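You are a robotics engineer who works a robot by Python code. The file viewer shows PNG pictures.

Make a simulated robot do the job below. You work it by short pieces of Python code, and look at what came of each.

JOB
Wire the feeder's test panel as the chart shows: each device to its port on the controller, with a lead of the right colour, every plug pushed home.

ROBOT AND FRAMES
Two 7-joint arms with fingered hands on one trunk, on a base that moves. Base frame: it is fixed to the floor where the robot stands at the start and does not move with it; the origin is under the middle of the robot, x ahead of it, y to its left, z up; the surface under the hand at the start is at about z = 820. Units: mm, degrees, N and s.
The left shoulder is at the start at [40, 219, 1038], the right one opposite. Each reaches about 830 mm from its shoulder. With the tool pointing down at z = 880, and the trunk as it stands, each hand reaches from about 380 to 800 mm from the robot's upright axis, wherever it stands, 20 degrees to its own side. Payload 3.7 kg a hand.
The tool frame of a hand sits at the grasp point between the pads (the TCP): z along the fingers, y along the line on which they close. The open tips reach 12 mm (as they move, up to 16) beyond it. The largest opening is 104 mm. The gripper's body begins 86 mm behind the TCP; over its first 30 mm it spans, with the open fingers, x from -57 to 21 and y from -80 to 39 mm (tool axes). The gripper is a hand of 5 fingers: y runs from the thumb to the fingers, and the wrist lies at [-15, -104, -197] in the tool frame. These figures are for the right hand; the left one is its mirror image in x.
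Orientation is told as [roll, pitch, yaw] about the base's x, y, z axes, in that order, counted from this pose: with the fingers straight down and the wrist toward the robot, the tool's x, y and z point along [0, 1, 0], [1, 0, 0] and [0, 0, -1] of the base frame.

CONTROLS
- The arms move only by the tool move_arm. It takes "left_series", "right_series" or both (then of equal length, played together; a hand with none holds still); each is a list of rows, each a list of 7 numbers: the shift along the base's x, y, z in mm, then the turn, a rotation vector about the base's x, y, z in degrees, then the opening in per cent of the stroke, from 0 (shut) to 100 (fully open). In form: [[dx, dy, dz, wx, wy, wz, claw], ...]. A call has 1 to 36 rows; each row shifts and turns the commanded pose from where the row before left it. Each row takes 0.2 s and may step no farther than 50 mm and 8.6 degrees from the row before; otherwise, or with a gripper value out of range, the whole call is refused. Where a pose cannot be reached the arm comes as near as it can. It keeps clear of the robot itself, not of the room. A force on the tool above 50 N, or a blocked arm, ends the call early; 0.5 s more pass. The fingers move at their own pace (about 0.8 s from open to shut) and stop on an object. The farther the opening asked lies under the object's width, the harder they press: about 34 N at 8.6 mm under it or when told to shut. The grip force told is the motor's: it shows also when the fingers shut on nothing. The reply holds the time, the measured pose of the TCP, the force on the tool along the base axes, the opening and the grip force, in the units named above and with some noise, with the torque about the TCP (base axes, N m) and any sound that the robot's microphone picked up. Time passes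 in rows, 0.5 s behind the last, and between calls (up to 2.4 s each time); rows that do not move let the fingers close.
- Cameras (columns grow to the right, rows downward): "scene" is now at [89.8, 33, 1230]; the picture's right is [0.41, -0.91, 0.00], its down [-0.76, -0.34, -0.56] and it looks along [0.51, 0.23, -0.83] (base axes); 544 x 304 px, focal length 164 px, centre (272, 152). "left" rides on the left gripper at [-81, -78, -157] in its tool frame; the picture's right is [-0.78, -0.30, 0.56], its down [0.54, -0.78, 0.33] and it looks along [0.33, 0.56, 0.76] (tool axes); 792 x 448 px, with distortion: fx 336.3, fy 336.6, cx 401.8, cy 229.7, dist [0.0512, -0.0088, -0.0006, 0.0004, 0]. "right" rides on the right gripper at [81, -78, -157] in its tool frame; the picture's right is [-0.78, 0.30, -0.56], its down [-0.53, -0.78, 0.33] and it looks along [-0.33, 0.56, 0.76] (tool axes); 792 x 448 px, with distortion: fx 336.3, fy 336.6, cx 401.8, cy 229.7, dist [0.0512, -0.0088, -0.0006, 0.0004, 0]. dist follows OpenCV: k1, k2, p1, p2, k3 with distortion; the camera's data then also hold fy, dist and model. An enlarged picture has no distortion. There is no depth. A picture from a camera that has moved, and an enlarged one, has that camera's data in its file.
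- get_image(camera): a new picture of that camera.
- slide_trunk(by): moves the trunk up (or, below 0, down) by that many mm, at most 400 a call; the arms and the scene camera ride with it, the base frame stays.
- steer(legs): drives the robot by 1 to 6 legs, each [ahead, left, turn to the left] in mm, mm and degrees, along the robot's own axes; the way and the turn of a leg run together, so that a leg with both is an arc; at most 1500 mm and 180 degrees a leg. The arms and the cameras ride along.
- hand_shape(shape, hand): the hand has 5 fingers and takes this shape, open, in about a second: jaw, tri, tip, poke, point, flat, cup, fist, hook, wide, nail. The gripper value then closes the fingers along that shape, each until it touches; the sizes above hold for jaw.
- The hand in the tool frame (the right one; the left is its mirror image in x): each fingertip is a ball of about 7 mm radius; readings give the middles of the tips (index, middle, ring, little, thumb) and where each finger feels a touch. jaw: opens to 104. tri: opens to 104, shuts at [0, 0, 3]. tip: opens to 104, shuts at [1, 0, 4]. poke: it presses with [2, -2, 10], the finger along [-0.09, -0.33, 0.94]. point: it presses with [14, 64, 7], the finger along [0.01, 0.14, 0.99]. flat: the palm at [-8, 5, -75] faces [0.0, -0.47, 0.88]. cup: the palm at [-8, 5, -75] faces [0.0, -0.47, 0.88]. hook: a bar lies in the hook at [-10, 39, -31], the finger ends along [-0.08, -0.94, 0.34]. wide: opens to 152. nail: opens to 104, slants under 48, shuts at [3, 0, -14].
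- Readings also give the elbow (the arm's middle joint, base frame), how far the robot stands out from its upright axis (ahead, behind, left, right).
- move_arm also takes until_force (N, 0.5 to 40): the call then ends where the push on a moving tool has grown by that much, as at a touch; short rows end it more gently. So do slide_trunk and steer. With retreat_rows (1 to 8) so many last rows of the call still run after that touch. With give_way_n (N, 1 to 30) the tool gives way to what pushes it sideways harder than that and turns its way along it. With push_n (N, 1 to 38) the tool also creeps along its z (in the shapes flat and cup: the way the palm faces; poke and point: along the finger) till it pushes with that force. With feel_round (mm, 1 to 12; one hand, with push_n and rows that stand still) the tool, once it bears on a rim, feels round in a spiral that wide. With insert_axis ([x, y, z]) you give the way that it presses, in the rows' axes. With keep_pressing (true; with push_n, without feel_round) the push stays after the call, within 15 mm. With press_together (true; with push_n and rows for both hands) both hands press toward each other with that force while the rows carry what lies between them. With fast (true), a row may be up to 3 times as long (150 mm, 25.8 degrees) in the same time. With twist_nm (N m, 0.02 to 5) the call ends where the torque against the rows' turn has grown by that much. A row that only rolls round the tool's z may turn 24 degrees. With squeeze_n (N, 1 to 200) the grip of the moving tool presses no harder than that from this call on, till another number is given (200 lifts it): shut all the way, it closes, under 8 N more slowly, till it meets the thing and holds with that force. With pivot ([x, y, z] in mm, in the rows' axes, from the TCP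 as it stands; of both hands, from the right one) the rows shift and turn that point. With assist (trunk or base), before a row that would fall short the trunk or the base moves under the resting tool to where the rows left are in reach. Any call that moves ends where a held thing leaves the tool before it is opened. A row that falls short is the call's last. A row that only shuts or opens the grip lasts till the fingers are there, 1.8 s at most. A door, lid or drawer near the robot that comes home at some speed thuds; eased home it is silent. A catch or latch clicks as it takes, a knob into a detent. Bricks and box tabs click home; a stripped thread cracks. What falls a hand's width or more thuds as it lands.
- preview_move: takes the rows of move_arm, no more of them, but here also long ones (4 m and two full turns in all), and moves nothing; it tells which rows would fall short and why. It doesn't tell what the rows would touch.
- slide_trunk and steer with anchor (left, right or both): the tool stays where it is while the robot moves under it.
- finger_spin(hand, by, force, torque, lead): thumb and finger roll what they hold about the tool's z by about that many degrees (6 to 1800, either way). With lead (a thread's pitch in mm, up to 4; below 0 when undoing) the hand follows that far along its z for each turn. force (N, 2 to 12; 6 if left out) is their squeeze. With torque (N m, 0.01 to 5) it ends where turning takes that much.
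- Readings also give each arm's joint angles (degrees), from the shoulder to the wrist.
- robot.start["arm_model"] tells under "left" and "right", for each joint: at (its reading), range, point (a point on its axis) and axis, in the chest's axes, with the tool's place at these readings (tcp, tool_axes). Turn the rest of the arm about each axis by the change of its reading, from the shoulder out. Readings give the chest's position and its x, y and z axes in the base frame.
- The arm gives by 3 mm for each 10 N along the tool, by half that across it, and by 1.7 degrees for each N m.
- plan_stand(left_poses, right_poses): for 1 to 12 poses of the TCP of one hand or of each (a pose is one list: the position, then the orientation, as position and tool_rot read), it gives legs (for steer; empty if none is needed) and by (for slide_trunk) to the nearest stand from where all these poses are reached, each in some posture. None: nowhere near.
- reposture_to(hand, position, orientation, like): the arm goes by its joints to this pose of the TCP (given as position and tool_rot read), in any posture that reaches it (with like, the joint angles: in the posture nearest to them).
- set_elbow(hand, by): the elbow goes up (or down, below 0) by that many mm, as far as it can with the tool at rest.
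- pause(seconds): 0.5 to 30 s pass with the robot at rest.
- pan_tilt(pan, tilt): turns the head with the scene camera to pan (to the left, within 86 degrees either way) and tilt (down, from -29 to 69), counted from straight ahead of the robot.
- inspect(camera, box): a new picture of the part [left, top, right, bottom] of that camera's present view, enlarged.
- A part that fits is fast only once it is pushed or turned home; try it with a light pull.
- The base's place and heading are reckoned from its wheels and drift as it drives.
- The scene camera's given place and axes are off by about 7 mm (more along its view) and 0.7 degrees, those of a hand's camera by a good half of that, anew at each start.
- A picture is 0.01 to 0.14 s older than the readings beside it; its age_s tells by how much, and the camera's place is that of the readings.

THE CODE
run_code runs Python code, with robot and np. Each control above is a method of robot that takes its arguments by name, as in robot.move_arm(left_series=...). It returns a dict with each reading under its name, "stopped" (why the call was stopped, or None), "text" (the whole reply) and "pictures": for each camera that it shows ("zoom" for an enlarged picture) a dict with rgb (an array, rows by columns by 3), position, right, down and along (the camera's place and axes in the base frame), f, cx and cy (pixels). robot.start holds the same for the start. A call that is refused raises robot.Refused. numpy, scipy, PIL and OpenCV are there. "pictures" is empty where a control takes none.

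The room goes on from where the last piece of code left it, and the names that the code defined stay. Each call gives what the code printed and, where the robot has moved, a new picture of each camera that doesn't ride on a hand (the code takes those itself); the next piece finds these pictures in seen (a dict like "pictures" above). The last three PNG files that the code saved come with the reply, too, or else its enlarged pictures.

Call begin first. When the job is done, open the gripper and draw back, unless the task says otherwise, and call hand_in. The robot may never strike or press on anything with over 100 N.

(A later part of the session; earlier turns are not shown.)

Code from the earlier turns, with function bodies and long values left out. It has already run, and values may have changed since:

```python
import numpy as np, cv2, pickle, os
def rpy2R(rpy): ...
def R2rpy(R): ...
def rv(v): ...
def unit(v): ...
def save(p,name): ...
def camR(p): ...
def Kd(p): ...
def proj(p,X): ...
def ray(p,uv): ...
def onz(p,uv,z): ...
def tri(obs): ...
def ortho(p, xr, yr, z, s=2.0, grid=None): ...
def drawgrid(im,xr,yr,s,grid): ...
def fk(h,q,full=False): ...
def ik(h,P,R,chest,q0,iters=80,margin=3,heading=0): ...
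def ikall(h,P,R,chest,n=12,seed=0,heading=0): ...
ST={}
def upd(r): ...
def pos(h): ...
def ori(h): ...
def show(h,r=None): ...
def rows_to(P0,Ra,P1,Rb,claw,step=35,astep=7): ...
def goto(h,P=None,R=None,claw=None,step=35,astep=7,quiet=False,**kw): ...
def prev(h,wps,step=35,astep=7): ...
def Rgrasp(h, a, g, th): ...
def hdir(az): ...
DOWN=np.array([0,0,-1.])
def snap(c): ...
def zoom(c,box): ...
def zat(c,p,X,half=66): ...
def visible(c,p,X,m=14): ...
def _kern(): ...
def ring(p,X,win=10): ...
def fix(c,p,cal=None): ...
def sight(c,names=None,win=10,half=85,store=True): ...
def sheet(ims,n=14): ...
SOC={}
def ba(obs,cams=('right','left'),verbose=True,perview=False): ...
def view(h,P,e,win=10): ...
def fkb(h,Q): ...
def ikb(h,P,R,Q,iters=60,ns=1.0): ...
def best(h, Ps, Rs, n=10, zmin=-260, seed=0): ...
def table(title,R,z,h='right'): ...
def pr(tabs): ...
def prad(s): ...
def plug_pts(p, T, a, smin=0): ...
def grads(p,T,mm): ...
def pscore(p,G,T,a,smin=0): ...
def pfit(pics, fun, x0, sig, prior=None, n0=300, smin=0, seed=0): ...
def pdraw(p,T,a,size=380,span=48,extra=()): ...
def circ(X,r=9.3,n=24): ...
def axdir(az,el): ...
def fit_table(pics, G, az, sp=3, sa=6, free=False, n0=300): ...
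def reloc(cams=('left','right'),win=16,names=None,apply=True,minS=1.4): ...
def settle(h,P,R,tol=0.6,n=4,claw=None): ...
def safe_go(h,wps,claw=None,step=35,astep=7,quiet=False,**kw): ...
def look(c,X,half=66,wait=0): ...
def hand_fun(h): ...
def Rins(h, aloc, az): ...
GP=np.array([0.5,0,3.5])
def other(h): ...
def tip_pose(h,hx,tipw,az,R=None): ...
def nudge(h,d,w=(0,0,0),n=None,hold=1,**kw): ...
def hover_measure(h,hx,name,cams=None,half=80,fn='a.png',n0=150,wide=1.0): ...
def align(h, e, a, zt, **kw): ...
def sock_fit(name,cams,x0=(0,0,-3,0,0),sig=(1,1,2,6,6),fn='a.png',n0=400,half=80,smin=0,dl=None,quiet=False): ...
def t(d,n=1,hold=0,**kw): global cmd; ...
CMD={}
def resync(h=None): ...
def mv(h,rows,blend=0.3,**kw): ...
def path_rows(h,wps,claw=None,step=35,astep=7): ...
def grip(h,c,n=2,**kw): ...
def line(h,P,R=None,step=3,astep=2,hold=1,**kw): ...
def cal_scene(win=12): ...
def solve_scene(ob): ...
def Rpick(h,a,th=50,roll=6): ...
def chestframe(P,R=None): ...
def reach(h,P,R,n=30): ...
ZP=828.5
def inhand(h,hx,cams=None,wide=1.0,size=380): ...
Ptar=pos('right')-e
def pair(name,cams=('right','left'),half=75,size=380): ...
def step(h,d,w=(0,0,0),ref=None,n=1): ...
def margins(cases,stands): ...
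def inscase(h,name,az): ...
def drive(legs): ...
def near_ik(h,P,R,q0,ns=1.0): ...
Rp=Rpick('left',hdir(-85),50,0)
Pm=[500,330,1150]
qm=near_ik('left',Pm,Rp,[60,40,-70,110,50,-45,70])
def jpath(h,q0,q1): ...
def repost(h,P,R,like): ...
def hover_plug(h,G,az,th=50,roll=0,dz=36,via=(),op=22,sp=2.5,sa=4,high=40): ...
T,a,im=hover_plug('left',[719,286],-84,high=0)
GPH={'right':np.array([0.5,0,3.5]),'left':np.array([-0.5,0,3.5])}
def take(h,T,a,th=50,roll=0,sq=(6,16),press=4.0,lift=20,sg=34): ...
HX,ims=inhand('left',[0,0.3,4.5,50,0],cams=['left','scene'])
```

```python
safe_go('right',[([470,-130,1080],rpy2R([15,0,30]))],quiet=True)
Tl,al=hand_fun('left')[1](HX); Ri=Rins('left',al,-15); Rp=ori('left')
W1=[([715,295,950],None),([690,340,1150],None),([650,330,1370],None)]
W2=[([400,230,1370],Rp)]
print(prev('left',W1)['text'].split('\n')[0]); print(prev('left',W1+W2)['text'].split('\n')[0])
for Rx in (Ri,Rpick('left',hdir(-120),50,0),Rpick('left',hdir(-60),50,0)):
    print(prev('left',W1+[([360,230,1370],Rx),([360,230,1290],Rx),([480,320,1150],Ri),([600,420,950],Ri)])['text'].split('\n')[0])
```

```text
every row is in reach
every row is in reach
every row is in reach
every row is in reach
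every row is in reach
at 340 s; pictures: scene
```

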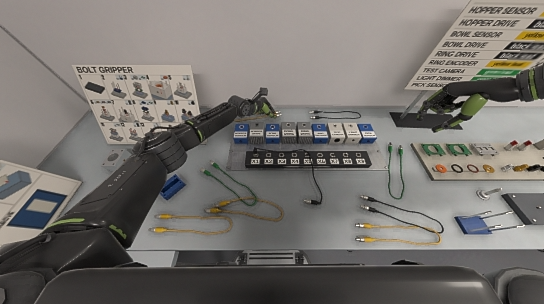

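```python
safe_go('left',W1,step=28)
upd(robot.pause(seconds=1.0))
pr_=fix('right',snap('right')); ps=fix('scene',snap('scene'))
save(np.concatenate([cv2.resize(ps['rgb'],(792,443)),pr_['rgb'][:443]],1),'a.png')
```

```text
left t 344.6 P [651.0, 328.2, 1370.0] rpy [-39.8, 0.3, 8.8] F [-0.4, -0.3, -0.3] T [0.03, 0.0, 0.01] w 8.9 gf 6.9 q [114.8, 15.1, -63.3, 48.8, 86.2, -78.3, 55.9] 
   > left_touch: [[-1.3, 4.8, 3.6], -, -, -, [-1.0, -8.8, 2.7]]
   > left joints allow a turn about the tool's z of: [70.0, -30.0]
   elbow [328.2, 557.4, 1324.1]
at 347 s; pictures: scene, a.png
```

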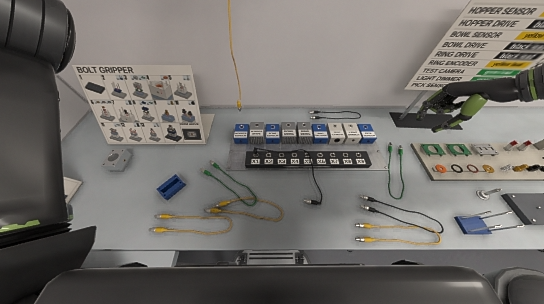

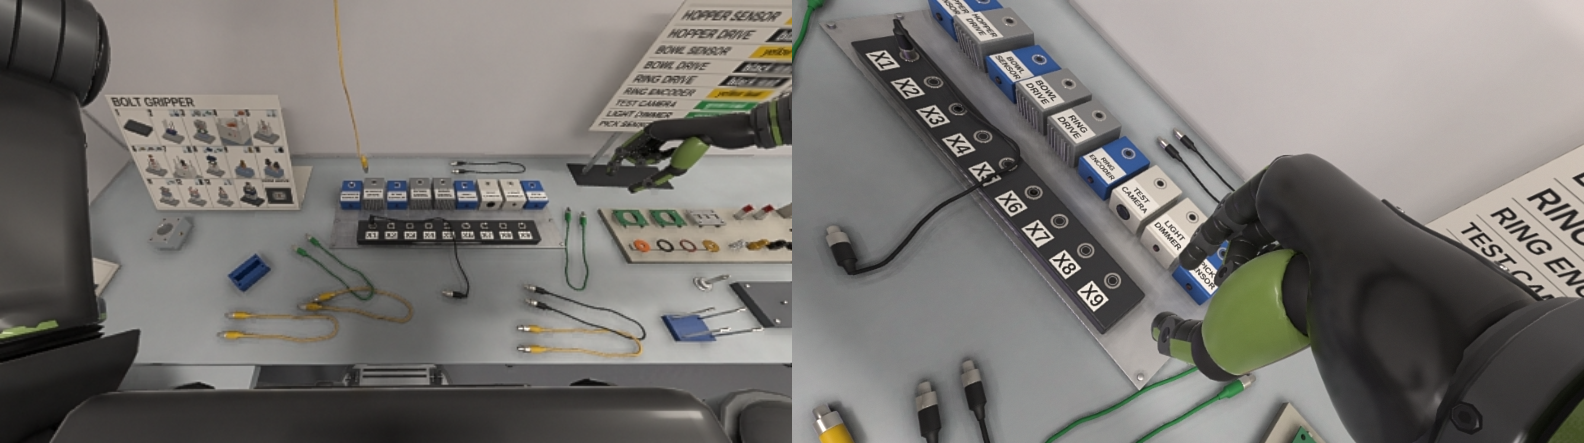

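```python
v=ray(ps,(240.5,111))[0]; print('tip if x=650:',ps['position']+v*(650-ps['position'][0])/v[0])
safe_go('left',[([340,175,1370],Rp)],step=16)
upd(robot.pause(seconds=1.5))
pr_=fix('right',snap('right')); ps=fix('scene',snap('scene'))
save(np.concatenate([cv2.resize(ps['rgb'],(792,443)),pr_['rgb'][:443]],1),'a.png')
```

```text
tip if x=650: [650.   421.75 924.57]
left t 355.6 P [339.4, 173.7, 1370.5] rpy [-39.8, 0.2, 8.9] F [0.4, -0.5, -0.2] T [0.0, 0.04, -0.02] w 8.9 gf 7.4 q [129.9, 15.2, -58.5, 105.0, 92.7, -92.2, 118.7] 
   > left_touch: [[-0.7, 5.4, 4.2], -, -, -, [-0.8, -9.7, 2.8]]
   > left joints allow a turn about the tool's z of: [250.0, -100.0]
   elbow [279.7, 556.4, 1392.5]
at 359 s; pictures: scene, a.png
```

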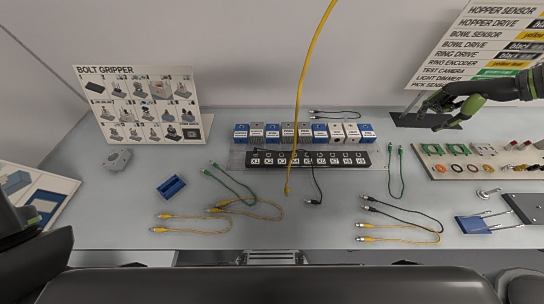

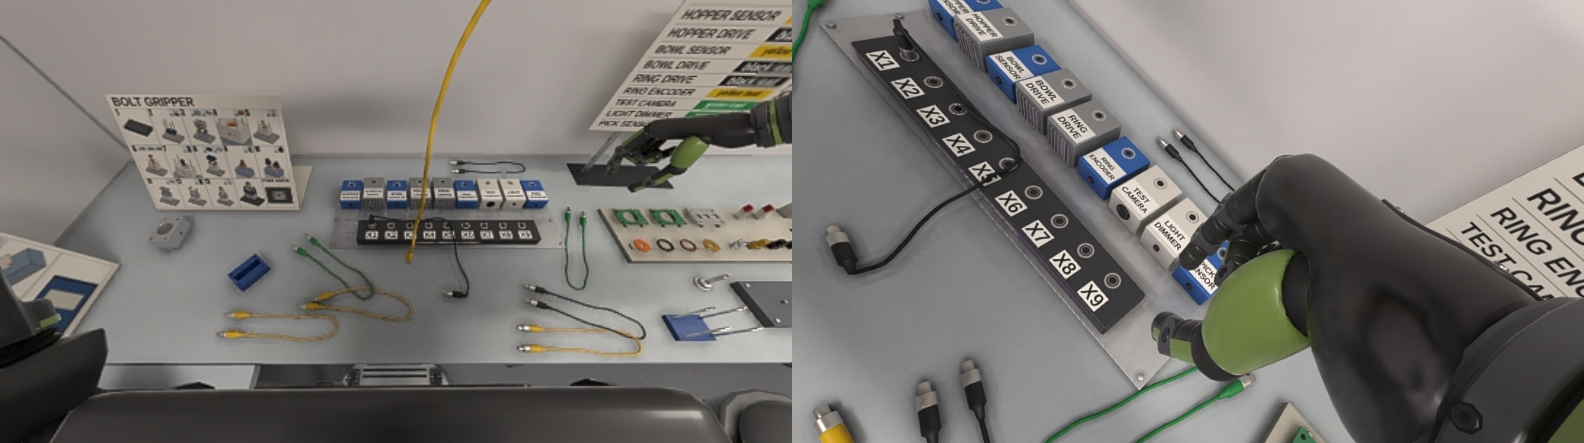

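```python
v=ray(ps,(286,196))[0]; print('tip if x=340:',ps['position']+v*(340-ps['position'][0])/v[0])
safe_go('left',[([335,160,1275],Rp),([375,195,1235],Rp)],step=14,quiet=True)
safe_go('left',[([470,290,1120],Ri),([570,390,970],Ri)],step=22,astep=6)
safe_go('right',[([560,190,1020],rpy2R([25,-10,45]))],quiet=True)
HX,ims=inhand('left',HX,wide=1.3)
P,R=tip_pose('left',HX,SOC['D1']+[0,0,11],-15)
safe_go('left',[(P+[0,0,20],R),(P,R)],step=15)
HX,e,a=hover_measure('left',HX,'D1',wide=1.3); print(ST['left_grip_width'],ST['left_gripper_force'])
```

```text
tip if x=340: [340.   216.07 823.32]
left t 372.9 P [568.3, 390.7, 970.1] rpy [49.3, 1.1, -105.9] F [-0.1, -0.1, 0.0] T [-0.02, -0.01, -0.01] w 8.6 gf 7.1 q [82.8, 51.4, -93.6, 102.0, 110.2, -27.4, -95.3] 
   > left_touch: [[-1.6, 4.9, 4.3], -, -, -, [-1.2, -8.8, 3.6]]
   > left joints allow a turn about the tool's z of: [210.0, -220.0]
   elbow [245.0, 721.8, 1156.1]
in hand [ 3.13 -1.06  8.78 57.45  2.8 ] score 42 outward 6.8 held at 32.9 w 8.7 gf 7.6
left t 378.9 P [607.6, 423.5, 912.8] rpy [57.5, 2.6, -106.6] F [-0.1, 0.6, 0.3] T [0.0, 0.04, 0.02] w 8.6 gf 7.5 q [64.5, 49.1, -80.9, 89.4, 121.7, -26.6, -126.7] 
   > left_touch: [[-0.3, 4.9, 3.8], -, -, -, [-0.9, -8.7, 3.8]]
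   > left joints allow a turn about the tool's z of: [210.0, -130.0]
   elbow [236.4, 712.3, 1093.7]
  ring left 3.41 [-0.53  0.66  0.  ]
  ring right 4.17 [-0.59  1.51  0.  ]
  hx [ 2.13 -1.13  7.4  64.96 -0.44] score 91 tip-socket [-5.54  4.33 12.51] axis [-0.11  0.09 -0.99]
8.6 7.1
at 379 s; pictures: scene, a.png
```

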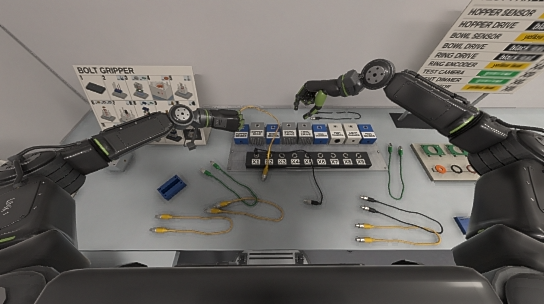

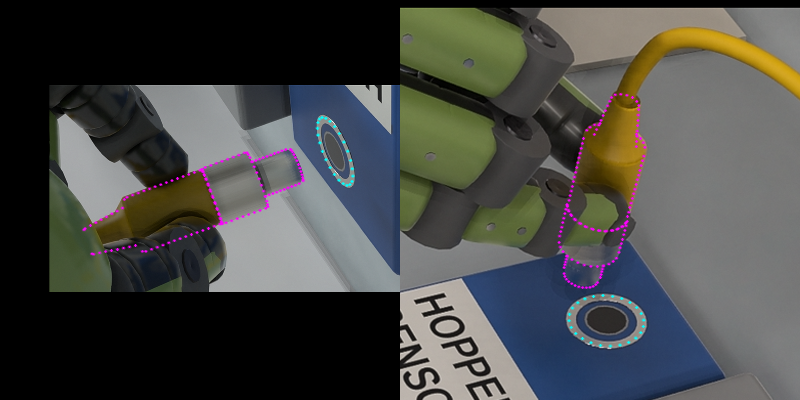

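```python
def realign(h,hx,e,a,zt):
    w=np.cross(a,DOWN); w=unit(w)*np.degrees(np.arcsin(np.linalg.norm(w))) if np.linalg.norm(w)>0.025 else np.zeros(3)
    Tw,_=hand_fun(h)[0](np.array(hx)); arm=pos(h)-Tw
    P=pos(h)+np.array([0,0,zt])-e+rv(w)@arm-arm
    return line(h,P,rv(w)@ori(h),step=3,astep=2.5,hold=1)
def outward(h,hx):
    Tl,al=hand_fun(h)[1](np.array(hx)); ft=np.array(ST[h+'_fingertips']); mid=0.5*(ft[0]+ft[4]); g=unit(np.array([0,0,1.])-al*al[2])
    return (np.array(hx[:3])-mid)@g,(Tl-mid)@al
grip('left',0,n=1,squeeze_n=12)
realign('left',HX,e,a,9); show('left')
HX,e,a=hover_measure('left',HX,'D1'); print(outward('left',HX))
```

```text
left t 380.9 P [608.4, 423.0, 909.1] rpy [64.8, -0.3, -106.8] F [-0.5, 0.0, 0.3] T [-0.01, -0.02, 0.0] w 6.3 gf 5.3 q [53.2, 48.6, -69.4, 88.4, 129.0, -26.1, -142.6] 
   > left_touch: [[-1.2, 4.3, 5.4], -, -, -, [-1.2, -9.5, 4.3]]
   > left joints allow a turn about the tool's z of: [220.0, -120.0]
  ring left 3.0 [-3.19  1.28  0.  ]
  ring right 3.73 [-0.61  1.47  0.  ]
  hx [ 1.35 -1.39  5.38 65.4  -1.8 ] score 95 tip-socket [0.21 1.76 9.75] axis [-0.    0.03 -1.  ]
(np.float64(2.906874291975697), np.float64(31.20671283268784))
at 382 s; pictures: scene, a.png
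```

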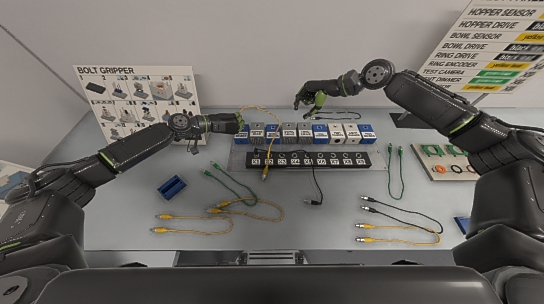

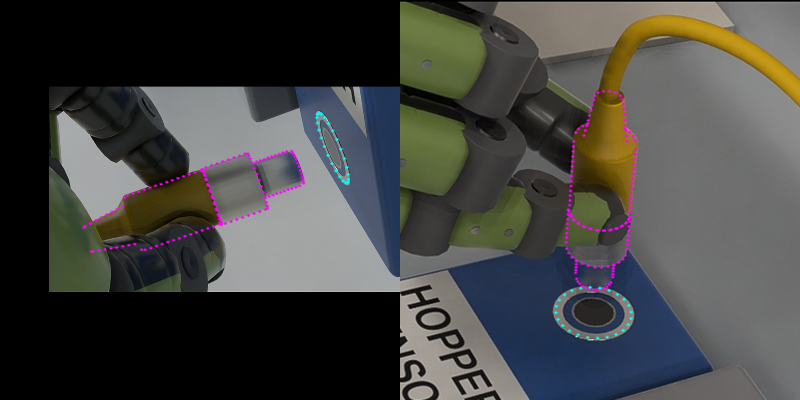

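```python
def enter(h,e,uf=4):
    global Ptar
    Ptar=pos(h)-e
    r=line(h,Ptar+[0,0,3],step=2,hold=1); print('  above',pos(h)-Ptar,ST[h+'_grip_width'])
    r=line(h,Ptar+[0,0,-9],step=1.5,hold=0,until_force=uf)
    upd(robot.pause(seconds=0.5)); print('  entered',pos(h)-Ptar,'stopped',bool(r['stopped']),ST[h+'_wrist_force'],ST[h+'_grip_width'],ST[h+'_gripper_force'])
    return (pos(h)-Ptar)[2]
enter('left',e)
T,a=sock_fit('D1',['left','right'],x0=(0,0,-4,0,0),sig=(0.7,0.7,2.5,4,4),smin=5)
```

```text
above [-0.49 -1.74  3.35] 6.3
  entered [-0.79 -0.24 -5.15] stopped True [-0.2, 1.0, 1.4] 6.4 5.4
  ring left 1.02 [-4.66  3.54  0.  ]
  ring right 1.87 [-0.59  1.38  0.  ]
  tip-socket [ 0.35  0.19 -3.96] lean x,y [-1.51 -1.3 ] score 77
at 386 s; pictures: scene, a.png
```

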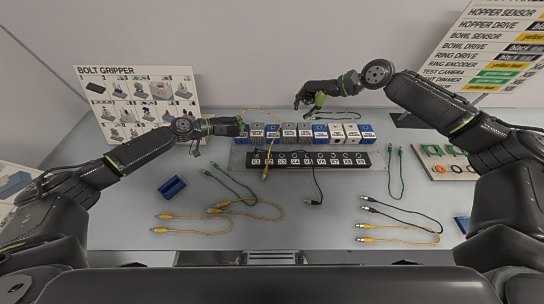

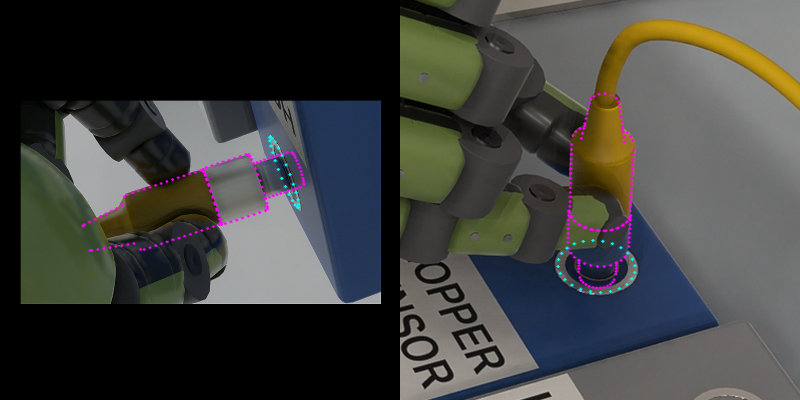

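```python
def heard(r): return [l for l in r['text'].split('\n') if l.startswith('heard')]
def push(h,lat=0.28,fmax=18,sq=16,nmax=12):
    grip(h,0,n=1,squeeze_n=sq)
    y=ori(h)[:,1].copy(); y[2]=0; y=unit(y); log=[]
    for k in range(nmax):
        r=nudge(h,np.array([0,0,-2.2])-lat*2.2*y*(k>0),n=1,hold=2,blend=0); F=np.array(r[h+'_mean force'])
        log.append('%.1f:%.1f(%.1f)'%((pos(h)-Ptar)[2],F[2],F@y))
        sn=any('snap' in l or 'click' in l for l in heard(r))
        if heard(r): log.append(str(heard(r)))
        if sn or F[2]>fmax or r['stopped'] or (pos(h)-Ptar)[2]<-21: break
    print('  push',' '.join(log),'| w',r[h+'_grip_width'],r['stopped'] or '')
    return sn
ok=push('left')
T,a=sock_fit('D1',['left','right'],x0=(0,0,-10,0,0),sig=(0.7,0.7,2.5,3,3),smin=9)
```

```text
push -4.4:2.6(-0.3) -6.0:4.0(0.0) -6.1:8.2(1.4) -8.2:9.8(1.3) -16.5:4.3(1.0) -17.0:4.7(1.4) -18.1:7.0(1.3) -19.4:8.0(2.1) -20.0:8.6(2.8) -20.1:11.0(2.9) -23.0:12.6(3.9) | w 2.4 
  ring left 0.46 [ 4.03 -3.02  0.  ]
  ring right 0.7 [-2.17 -0.62  0.  ]
  tip-socket [  0.27   0.12 -12.28] lean x,y [ 5.95 -3.24] score 42
at 396 s; pictures: scene, a.png
```

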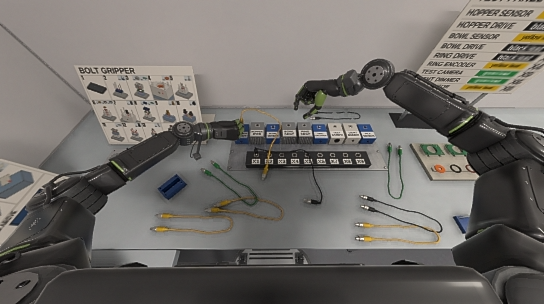

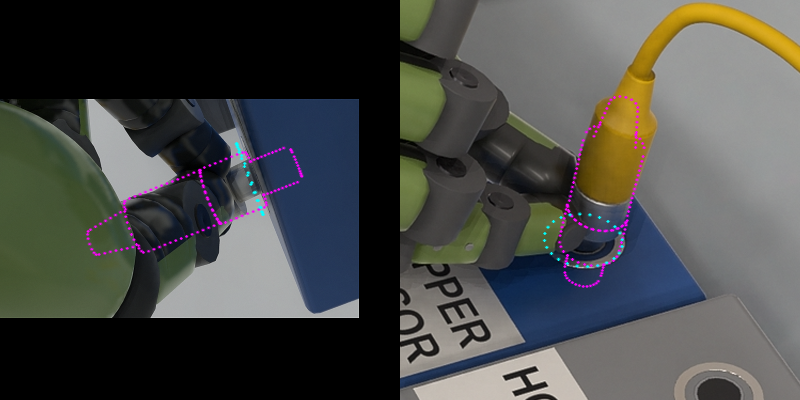

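```python
print(CMD['left'][0]-pos('left'),ST.get('left_touch'))
step('left',[0,0,7],n=2)
r=grip('left',27); show('left',r)
step('left',[0,0,9],n=3); step('left',[0,0,6],n=2); resync('left')
T,a=sock_fit('D1',['left','right'],x0=(0,0,-4,9,-5),sig=(0.8,0.8,2.5,5,5),smin=5,dl={'right':[-0.6,1.4,0],'left':[-3,1.3,0]})
```

```text
[ 6.11  2.18 -6.5 ] [[2.1, 4.2, 8.0], None, None, None, [6.3, -5.3, 6.8]]
d [0. 0. 7.] -> [ -4.29   3.76 -22.45] F [-10.62, -0.69, 3.72] w 2.4 gf 16.4 [-1.8, 4.0, 4.0] [1.8, -6.1, 0.8] 
left t 399.3 P [603.4, 424.3, 879.5] rpy [64.6, -0.6, -107.6] F [-0.5, -0.4, 0.1] T [-0.03, 0.02, 0.0] w 28.3 gf 0.0 q [47.0, 46.6, -64.6, 85.2, 129.5, -28.7, -148.1] 
   > left joints allow a turn about the tool's z of: [220.0, -120.0]
d [0. 0. 9.] -> [  1.91   7.66 -12.75] F [0.14, -0.02, 0.17] w 28.3 gf 0.1 [0.0, 21.4, 3.7] [0.3, -21.8, 2.7] 
d [0. 0. 6.] -> [ 1.71  6.46 -5.95] F [0.1, 0.03, 0.03] w 28.3 gf 0.0 [0.0, 21.4, 3.7] [0.3, -21.8, 2.7] 
  tip-socket [ 0.18  1.03 -5.19] lean x,y [ 5.81 -2.16] score 96
at 401 s; pictures: scene, a.png
```

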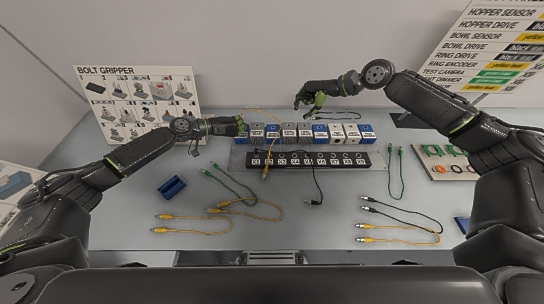

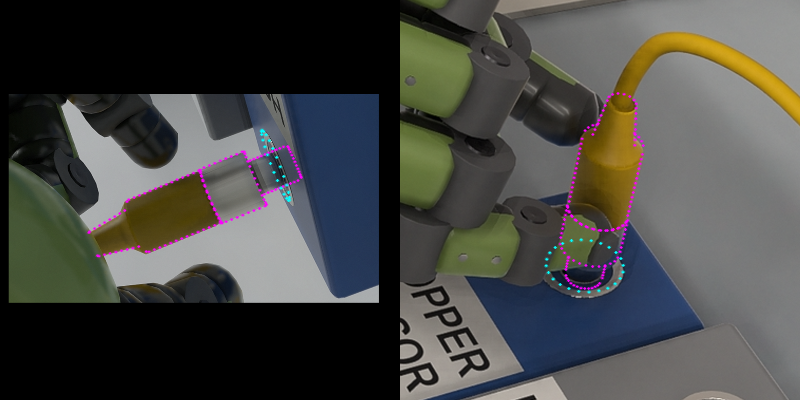

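```python
def regrip_pose(h,name,T,a,az,th=54,s=37,inw=1.0,d=(0,0,0)):
    R=Rgrasp(h,DOWN,hdir(az),th); G=T-s*a+np.array(d)
    return G-R@GPH[h]+inw*hdir(az),R
P,R=regrip_pose('left','D1',T,a,-16,d=[-1,1.2,0])
line('left',P,R,step=3,astep=2.5); upd(robot.pause(seconds=0.5))
T,a=sock_fit('D1',['left','right'],x0=(0,0.5,-5,6,-2),sig=(0.6,0.6,1.5,3,3),smin=5,n0=150)
fun,loc=hand_fun('left')
HXt,ims=inhand('left',[0,0,2,56,0],cams=['left','right'],wide=1.5)
save(np.concatenate(ims,1),'b.png')
```

```text
ring left 2.35 [-1.72  1.34  0.  ]
  ring right 0.97 [-1.85  0.06  0.  ]
  tip-socket [-0.29  0.2  -4.55] lean x,y [ 6.25 -2.08] score 81
in hand [-1.14  2.02  3.38 52.41  3.07] score 86 outward -0.7 held at 35.3 w 28.3 gf 0.0
at 404 s; pictures: scene, a.png, b.png
```

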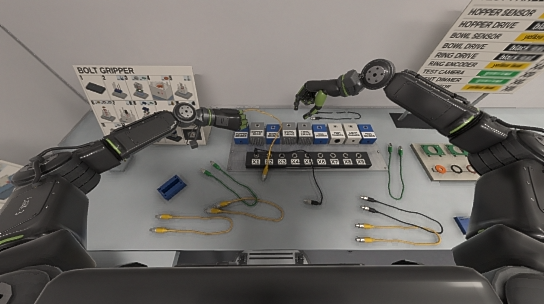

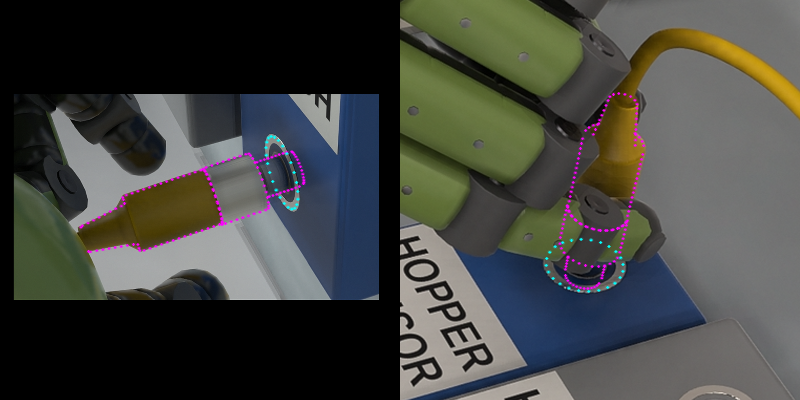

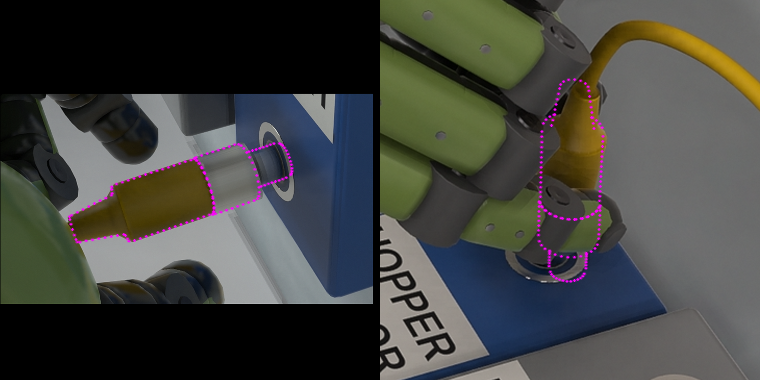

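```python
for q in (6,16):
    r=grip('left',0,n=3,squeeze_n=q); print(q,r['left_grip_width'],r['left_gripper_force'],r.get('left_touch'),r['left_mean force'])
lean=-a[:2]/-a[2]
Ptar=pos('left')+[0,0,5]
step('left',np.r_[-lean*30,-0.5],n=2)
def push(h,lat=0.25,fmax=17,sq=16,nmax=10):
    grip(h,0,n=1,squeeze_n=sq)
    y=ori(h)[:,1].copy(); y[2]=0; y=unit(y); f=ori(h)[:,2].copy(); f[2]=0; f=unit(f); log=[]; z0=(pos(h)-Ptar)[2]
    for k in range(nmax):
        r=nudge(h,np.array([0,0,-2.2])-lat*2.2*y*(k>0),n=1,hold=2,blend=0); F=np.array(r[h+'_mean force']); z=(pos(h)-Ptar)[2]
        log.append('%.1f:%.1f(%.1f,%.1f)'%(z,F[2],F@y,F@f))
        sn=any('snap' in l or 'click' in l for l in heard(r))
        if heard(r): log.append(str(heard(r)))
        if sn or F[2]>fmax or r['stopped'] or z<-16: break
    print('  push',' '.join(log),'| w',r[h+'_grip_width'],r['stopped'] or '')
    return sn
ok=push('left')
T,a=sock_fit('D1',['left','right'],x0=(0,0,-10,0,0),sig=(0.7,0.7,2.5,3,3),smin=9,dl={'right':[-1.2,0.8,0],'left':[-1.7,1.3,0]})
```

```text
6 8.9 4.8 [[-1.7, 8.9, 1.8], None, None, None, [-0.9, -6.1, 2.2]] [-0.11, 0.17, 0.16]
16 9.1 16.1 [[-3.5, 8.0, 1.9], None, None, None, [-1.2, -3.6, 1.8]] [0.12, -0.69, 0.59]
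d [-3.29  1.09 -0.5 ] -> [-2.6 -0.7 -6. ] F [0.44, -0.31, 0.99] w 9.0 gf 16.3 [-0.9, 11.0, 3.8] [0.2, -9.0, 2.6] 
  push -6.1:2.6(-0.6,0.7) -5.6:4.9(0.6,0.4) -6.2:6.3(0.8,0.7) -7.4:8.7(1.3,1.3) -9.5:11.0(1.4,1.1) -12.3:9.5(1.1,1.2) ['heard: snap'] | w 9.0 
  tip-socket [  0.86   0.61 -10.51] lean x,y [-2.21 -0.44] score 68
at 412 s; pictures: scene, a.png
```

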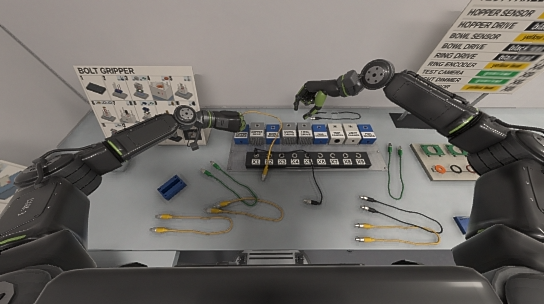

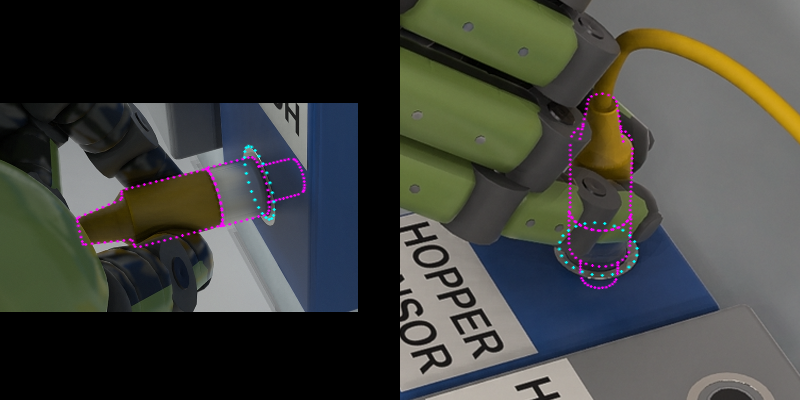

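```python
def release(h,back=55,up=45,op=25,side=0):
    y=ori(h)[:,1].copy(); y[2]=0; y=unit(y); f=ori(h)[:,2].copy(); f[2]=0; f=unit(f)
    r=nudge(h,[0,0,-1],n=1,hold=2,blend=0); print('  seat force',r[h+'_mean force'])
    d=pos(h)-CMD[h][0]; r=nudge(h,d*[1,1,0.9],n=2,hold=2,blend=0); print('  unloaded',r[h+'_mean force'],heard(r) or '')
    r=grip(h,op); resync(h)
    r=line(h,CMD[h][0]-22*f+[0,0,7],step=6,hold=0)
    r=line(h,CMD[h][0]-(back-22)*f+[0,0,up-7]+side*y,step=12,hold=0); print('  clear',r[h+'_wrist_force'],r['stopped'] or '',heard(r) or '')
release('left')
upd(robot.pause(seconds=0.8))
ims=pair('D1',('left','right'),half=50,size=330)
zs=look('scene',[480,300,850],70)
save(np.concatenate(ims+[cv2.resize(zs['rgb'],(590,330))],1),'a.png')
```

```text
seat force [1.34, -1.78, 9.43]
  unloaded [1.01, -0.78, 4.47] 
  clear [0.7, 0.3, -0.1]
at 420 s; pictures: scene, a.png
```

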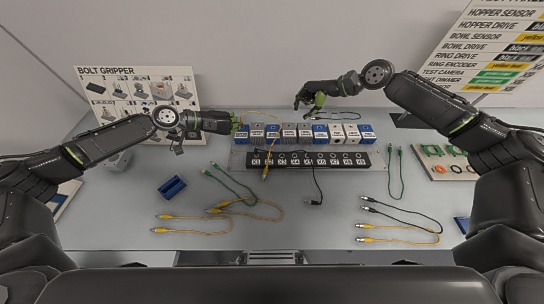

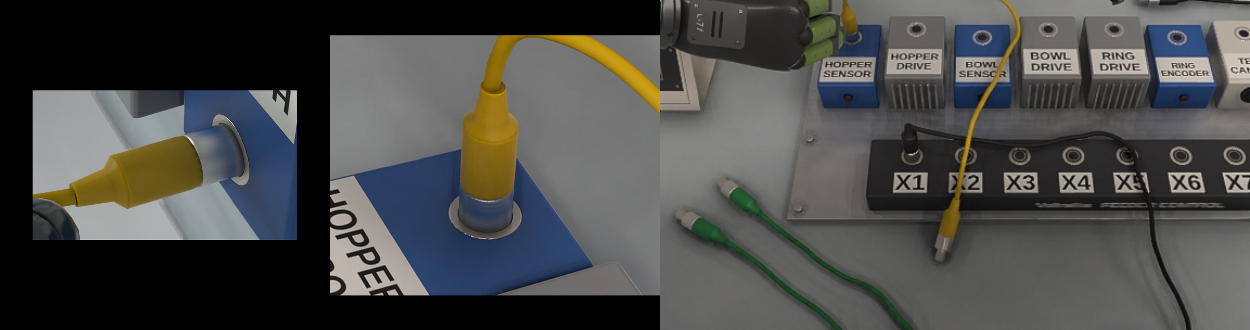

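```python
safe_go('left',[(pos('left')+[-40,15,50],None),([440,500,1020],rpy2R([-15,-5,-35]))])
safe_go('right',[([480,140,1030],rpy2R([20,0,45]))],quiet=True)
upd(robot.pause(seconds=0.6))
G0=np.array([425,298,838.])
zs=look('scene',G0,45); zl=look('left',G0,70); zr=look('right',G0,70)
def fit_free(pics,G,az,el=0,sig=(5,5,5,6,8),n0=900):
    fun=lambda x:(x[:3]+34*axdir(x[3],x[4]),axdir(x[3],x[4]))
    x,s=pfit(pics,fun,[G[0],G[1],G[2],az,el],sig,n0=n0); T,a=fun(x); print('plug',x,'score %.0f'%s,'tip',T); return T,a,x
save(np.concatenate([ortho(z,(370,490),(240,360),835,3.5,20) for z in (zs,zl,zr)],1),'a.png')
```

```text
left t 423.1 P [440.1, 500.5, 1019.8] rpy [-15.0, -5.0, -34.7] F [0.5, -0.1, 0.3] T [0.02, 0.02, -0.02] w 28.2 gf 0.0 q [87.7, 75.2, -85.8, 116.4, 104.7, -49.8, 0.7] 
   > left joints allow a turn about the tool's z of: [170.0, -190.0]
   elbow [128.0, 775.4, 1187.5]
at 425 s; pictures: scene, a.png
```

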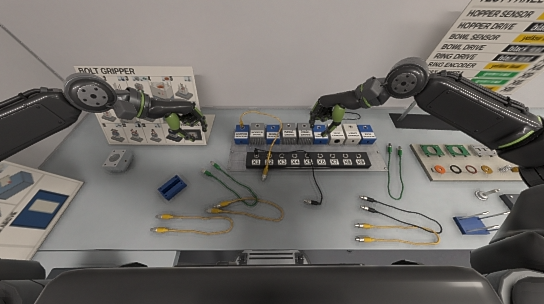

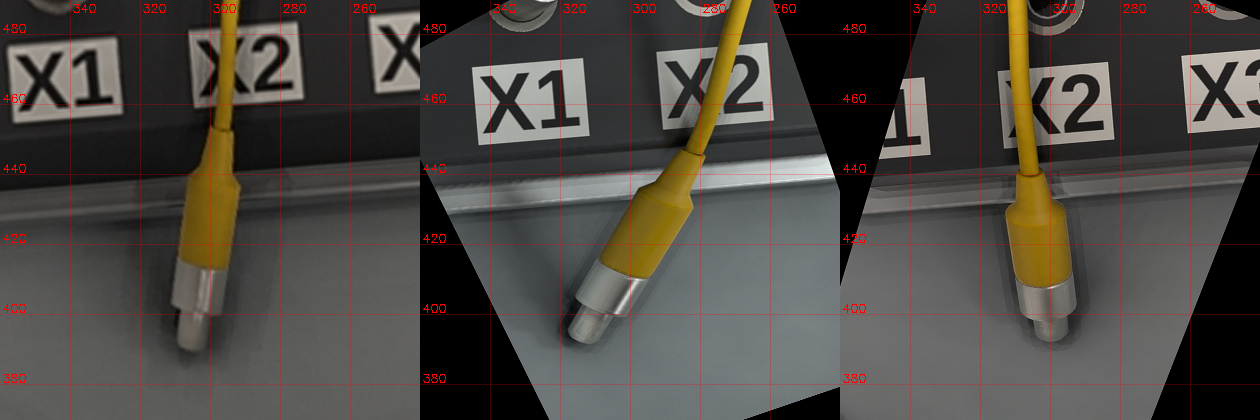

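```python
def inv_ortho(xr,yr,s,u,v,z): return np.array([xr[1]-v/s,yr[1]-u/s,z])
def tri_from_ortho(pics,pts,z):
    return tri([(p,proj(p,[[x,y,z]])[0]) for p,(x,y) in zip(pics,pts)])
A,e1=tri_from_ortho([zs,zl,zr],[(391,305),(393,314.5),(394,300)],835); B,e2=tri_from_ortho([zs,zl,zr],[(452,296),(445,282),(440,306)],835)
print(A,e1,B,e2,np.linalg.norm(A-B)); a0=unit(A-B)
T,a,x=fit_free([zs,zl,zr],A-34*a0,np.degrees(np.arctan2(a0[1],a0[0])),np.degrees(np.arcsin(a0[2])),sig=(2,2,2,4,4),n0=200)
save(np.concatenate([pdraw(z,T,a,300) for z in (zs,zl,zr)],1),'a.png')
Rp=Rpick('right',a,52,0); Pg=T-34*a-Rp@GPH['right']; print(Pg,R2rpy(Rp))
print(prev('right',[(Pg+[0,0,120],Rp),(Pg,Rp)])['text']); reach('right',Pg,Rp); reach('left',Pg,Rpick('left',a,52,0))
```

```text
[394.64 306.62 823.42] [1.56 0.97 1.33] [439.45 294.81 855.17] [1.15 0.65 0.92] 56.178594932116596
plug [422.51 299.71 841.58 165.89 -34.45] score 162 tip [395.32 306.55 822.35]
[423.2  299.54 845.04] [ 3.55  0.   75.89]
every row is in reach
right fingertips at the last pose, as now bent (base frame): [[429.0, 320.0, 840.0], [435.0, 293.0, 892.0], [450.0, 286.0, 899.0], [460.0, 281.0, 904.0], [419.0, 278.0, 841.0]]
margin 37 q [ 37.  23. -53. 107.  54. -73.  -9.] elbow [294. -58. 959.] wrist [ 424.  192. 1041.]
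margin 51 q [ 70.  30. -89.  93. 104. -59. -55.] elbow [ 311.  632. 1091.] wrist [ 475.  394. 1041.]
at 425 s; pictures: scene, a.png
```

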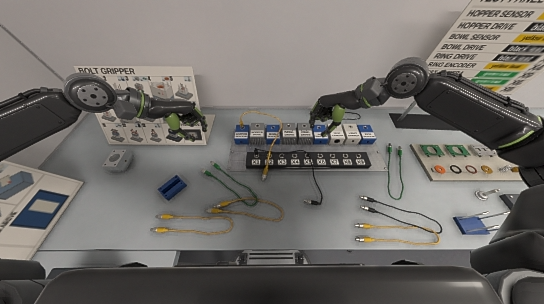

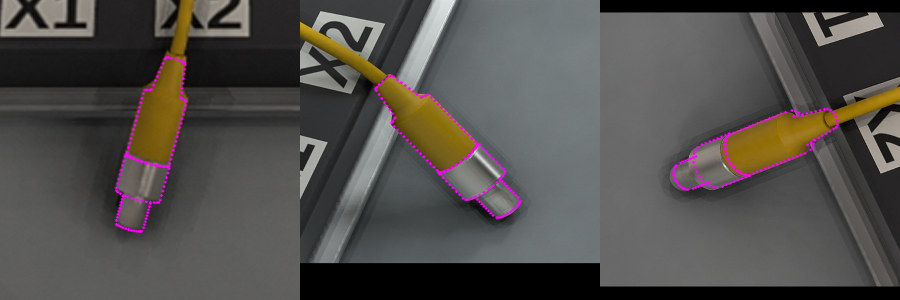

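```python
def take_free(h,T,a,th=50,via=(),op=24,inw=0.7,sg=35,cams=None,lift=(0,0,20),sq=(6,16),dz=30):
    Rp=Rpick(h,a,th,0); g=unit(DOWN-a*(DOWN@a)); Pg=T-sg*a-Rp@GPH[h]+inw*g
    off=-dz*g-0.35*dz*Rp[:,1]
    safe_go(h,list(via)+[(Pg+off+[0,0,50],Rp),(Pg+off,Rp)],claw=op,step=25,quiet=True); upd(robot.pause(seconds=0.6))
    G=T-34*a; pics=[look(c,G,90 if c==h else (70 if c!='scene' else 45)) for c in (cams or [h,other(h)])]
    T,a,x=fit_free(pics,G,np.degrees(np.arctan2(a[1],a[0])),np.degrees(np.arcsin(a[2])),sig=(1.5,1.5,1.5,3,3),n0=150)
    ims=[pdraw(z,T,a,300) for z in pics]; save(np.concatenate(ims,1),'a.png')
    Rp=Rpick(h,a,th,0); g=unit(DOWN-a*(DOWN@a)); Pg=T-sg*a-Rp@GPH[h]+inw*g
    line(h,Pg-17*g,Rp,step=6,hold=0); r=line(h,Pg,Rp,step=3,hold=1,until_force=3); print('at',pos(h)-Pg,r['stopped'],r.get(h+'_touch'))
    for q in sq:
        r=grip(h,0,n=4,squeeze_n=q); print('closed',q,r[h+'_grip_width'],r[h+'_gripper_force'],r.get(h+'_touch'),r[h+'_mean force'])
    r=nudge(h,lift,n=4,hold=1); print('lifted',r[h+'_grip_width'],r[h+'_gripper_force'],r['stopped'])
    return ims
ims=take_free('right',T,a,th=50)
HX,ims2=inhand('right',[0.5,0.3,3,50,0],cams=['right','left'],size=300); show('right'); print(ST['right_elbow'])
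save(np.concatenate(ims+ims2,1),'a.png')
```

```text
plug [421.21 301.74 844.43 165.79 -34.95] score 105 tip [394.19 308.58 824.96]
at [ 0.53  0.46 -0.97] None None
closed 6 11.4 6.1 [[1.1, 6.6, 4.2], None, None, None, [-0.4, -6.6, 3.1]] [0.14, 0.19, 0.11]
closed 16 10.1 16.3 [[2.7, 6.4, 3.6], None, None, None, [0.4, -7.4, 3.8]] [-0.35, -0.12, -0.31]
lifted 9.5 16.0 None
in hand [ 6.65 -0.11  5.73 55.23 -5.58] score 90 outward -0.2 held at 38.2 w 9.5 gf 15.7
right t 436.0 P [424.0, 299.4, 867.3] rpy [5.0, 0.0, 76.0] F [0.6, -0.3, -0.4] T [-0.01, -0.05, 0.01] w 9.5 gf 15.7 q [69.8, 32.3, -89.4, 108.3, 71.4, -48.2, 7.0] 
   > right_touch: [[4.5, 6.6, 4.0], -, -, -, [3.0, -6.6, 3.4]]
[368.0, -95.5, 1090.3]
at 436 s; pictures: scene, a.png
```

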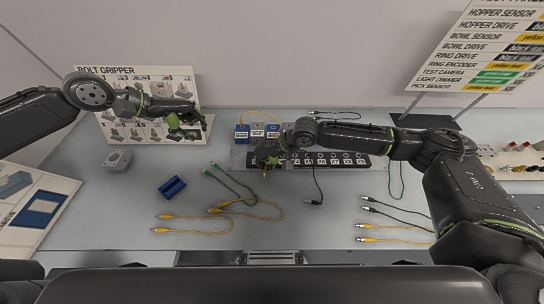

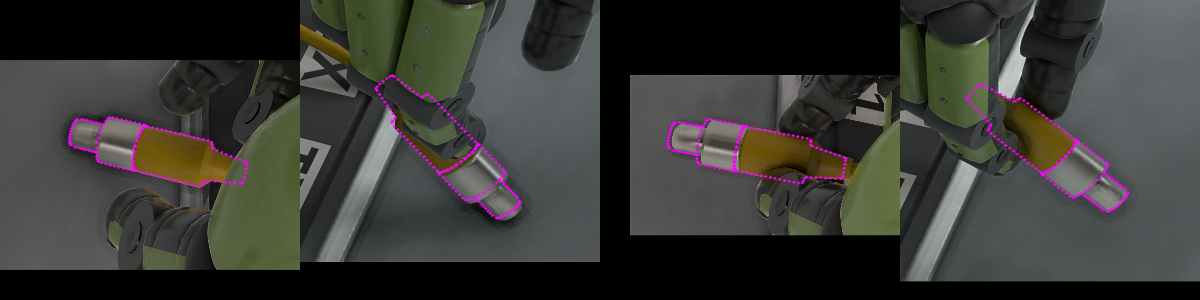

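```python
def to_hover(h,hx,name,az,via=(),zt=11,back=25,up=35,cams=None):
    P,R=tip_pose(h,hx,SOC[name]+[0,0,zt],az)
    wps=[(v[0],R if isinstance(v[1],str) else v[1]) for v in via]+[(P-back*hdir(az)+[0,0,up],R),(P,R)]
    safe_go(h,wps,step=20,astep=6,quiet=True)
    hx,e,a=hover_measure(h,hx,name,wide=1.4,cams=cams); print('  outward %.1f held at %.1f'%outward(h,hx),'w',ST[h+'_grip_width'],'gf',ST[h+'_gripper_force'],'q',ST[h+'_joint angles'],'elbow',ST[h+'_elbow'])
    return hx,e,a
HX,e,a=to_hover('right',HX,'X3',25,via=[([415,290,920],None),([430,250,950],'R')])
```

```text
ring right 3.64 [-2.91  0.08  0.  ]
  ring left 2.8 [-2.6   2.42  0.  ]
  hx [ 8.02 -1.68  4.83 56.74 -0.97] score 107 tip-socket [-1.3   0.65 11.26] axis [-0.06  0.07 -1.  ]
  outward -1.4 held at 38.8 w 10.1 gf 15.6 q [63.1, 53.5, -92.8, 120.2, 23.4, -14.0, -19.5] elbow [296.7, -193.6, 1093.5]
at 441 s; pictures: scene, a.png
```

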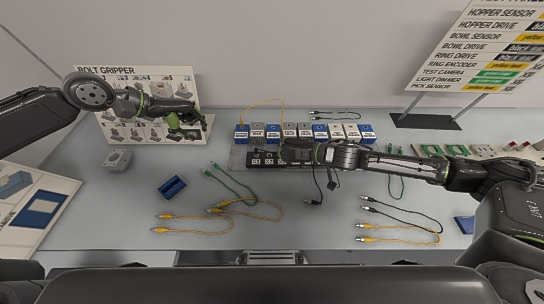

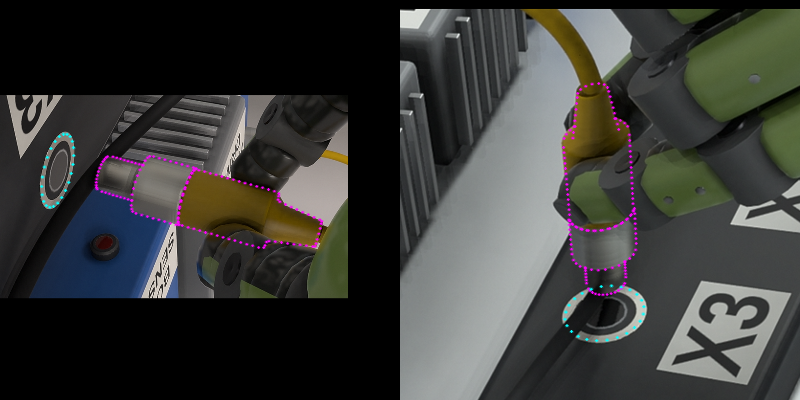

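```python
S=SOC['X3']; zr=look('right',S+[0,0,10],90); zl=look('left',S+[0,0,10],70)
zr['position']=zr['position']-[-2.9,0.1,0]; zl['position']=zl['position']-[-2.6,2.4,0]
def mark(z,pts,cols):
    im=np.ascontiguousarray(z['rgb']).copy()
    im=np.clip((im/255.)**0.6*255,0,255).astype(np.uint8)
    for X,c in zip(pts,cols):
        u=proj(z,X); cv2.polylines(im,[np.int32(u*8)],False,c,1,cv2.LINE_AA,3)
    return im
ls=[];cs=[]
for hh,c in ((2,(255,0,0)),(10,(0,255,0)),(18,(0,160,255))):
    ls.append(np.array([S+[dx,0,hh] for dx in (0,20)])); cs.append(c)
for dx in (0,10,20): ls.append(np.array([S+[dx,0,hh] for hh in (2,18)])); cs.append((255,255,0))
save(np.concatenate([mark(zr,ls,cs),mark(zl,ls,cs)],1),'a.png')
```

```text
at 441 s; pictures: a.png
```

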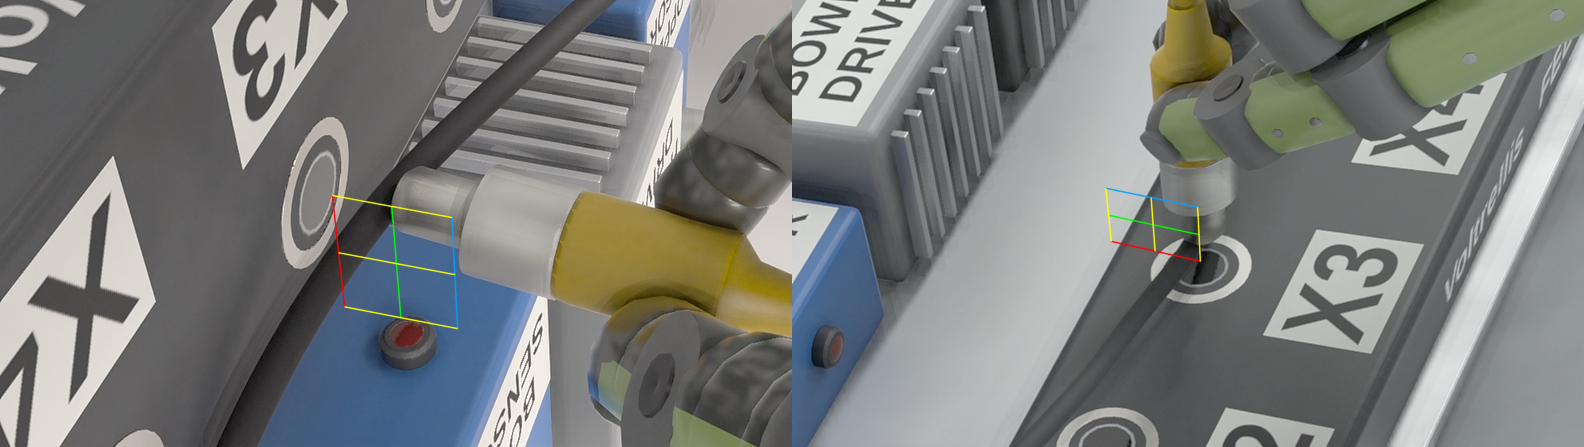

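```python
w=np.cross(a,DOWN); w=unit(w)*np.degrees(np.arcsin(np.linalg.norm(w)))
Tw,_=hand_fun('right')[0](HX); arm=pos('right')-Tw
R1=rv(w)@ori('right'); P0=pos('right')-e+rv(w)@arm-arm   # tip at the mouth, upright
line('right',P0+[-12,0,12],R1,step=4,hold=0)
line('right',P0+[-12,0,2.2],R1,step=3,hold=1); print(pos('right')-P0)
r=line('right',P0+[27,0,2.2],R1,step=4,hold=1,until_force=4); print(pos('right')-P0,r['stopped'],r['right_wrist_force'])
line('right',P0+[6,0,3],R1,step=5,hold=0); line('right',P0+[0,0,9],R1,step=3,hold=1)
HX,e,a=hover_measure('right',HX,'X3'); print(outward('right',HX))
zr=look('right',S+[0,0,10],90); zl=look('left',S+[0,0,10],70)
zr['position']=zr['position']-[-2.9,0.1,0]; zl['position']=zl['position']-[-2.6,2.4,0]
save(np.concatenate([mark(zr,ls,cs),mark(zl,ls,cs)],1),'a.png')
```

```text
[-11.48   0.77   2.1 ]
[26.62 -0.03  1.6 ] None [-0.5, -0.1, -0.5]
  ring right 3.66 [-0.25  3.13  0.  ]
  ring left 2.37 [-2.62  2.5   0.  ]
  hx [ 1.7   0.75  5.43 57.09 -3.6 ] score 90 tip-socket [ 1.62 -0.68 12.53] axis [ 0.01 -0.05 -1.  ]
(np.float64(0.9631502786747544), np.float64(35.782732213702225))
at 450 s; pictures: scene, a.png
```

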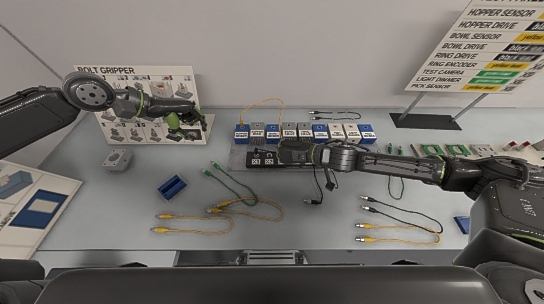

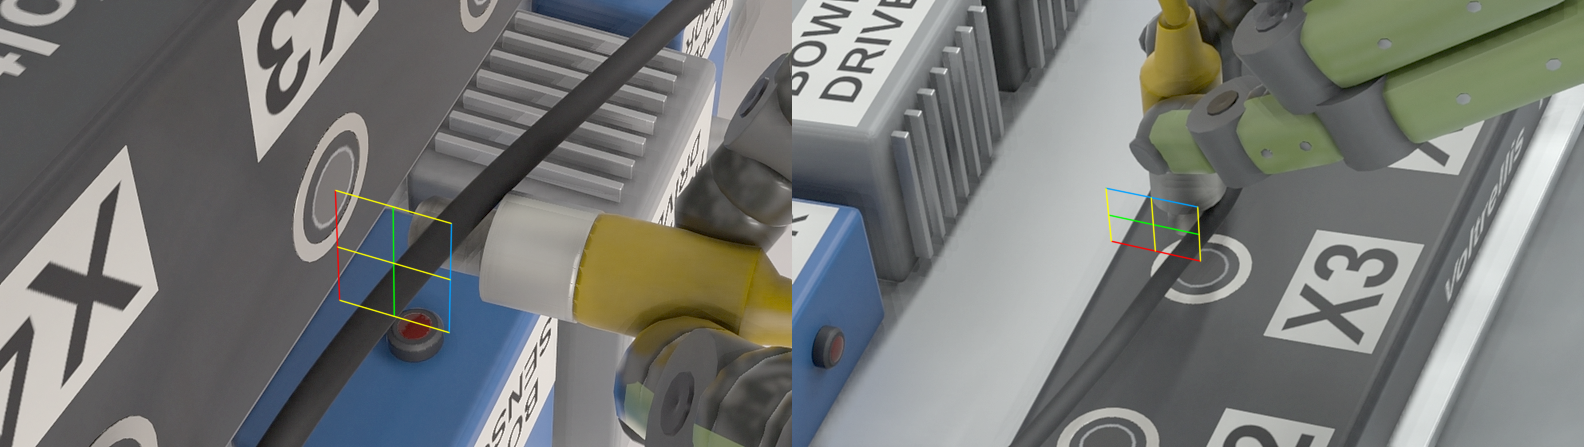

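```python
def curve3(p1,u1,p2,u2):
    u2=np.array(u2,float); t=np.linspace(0,len(u2)-1,300); U=np.c_[np.interp(t,range(len(u2)),u2[:,0]),np.interp(t,range(len(u2)),u2[:,1])]
    out=[]
    for u in u1:
        rs=[tri([(p1,u),(p2,v)]) for v in U[::2]]; k=int(np.argmin([r[1][0] for r in rs])); out.append(np.r_[rs[k][0],rs[k][1][0]])
    return np.array(out)
C=curve3(zl,[(240,420),(318,325),(378,268),(413,228),(443,192)],zr,[(265,440),(330,350),(400,285),(470,215),(540,150),(620,80),(700,10)])
print(np.c_[C[:,:3]-S,C[:,3]])
zs=look('scene',[500,240,860],60); save(np.concatenate([snap('left')['rgb'],cv2.resize(zs['rgb'],(802,448))],1),'a.png')
```

```text
[[ 1.99 66.84 30.01  3.47]
 [-6.07 46.88 34.38  0.01]
 [-8.4  27.73 31.1   0.02]
 [-8.2  13.05 27.29  0.01]
 [-7.84 -0.33 23.97  0.  ]]
at 450 s; pictures: a.png
```

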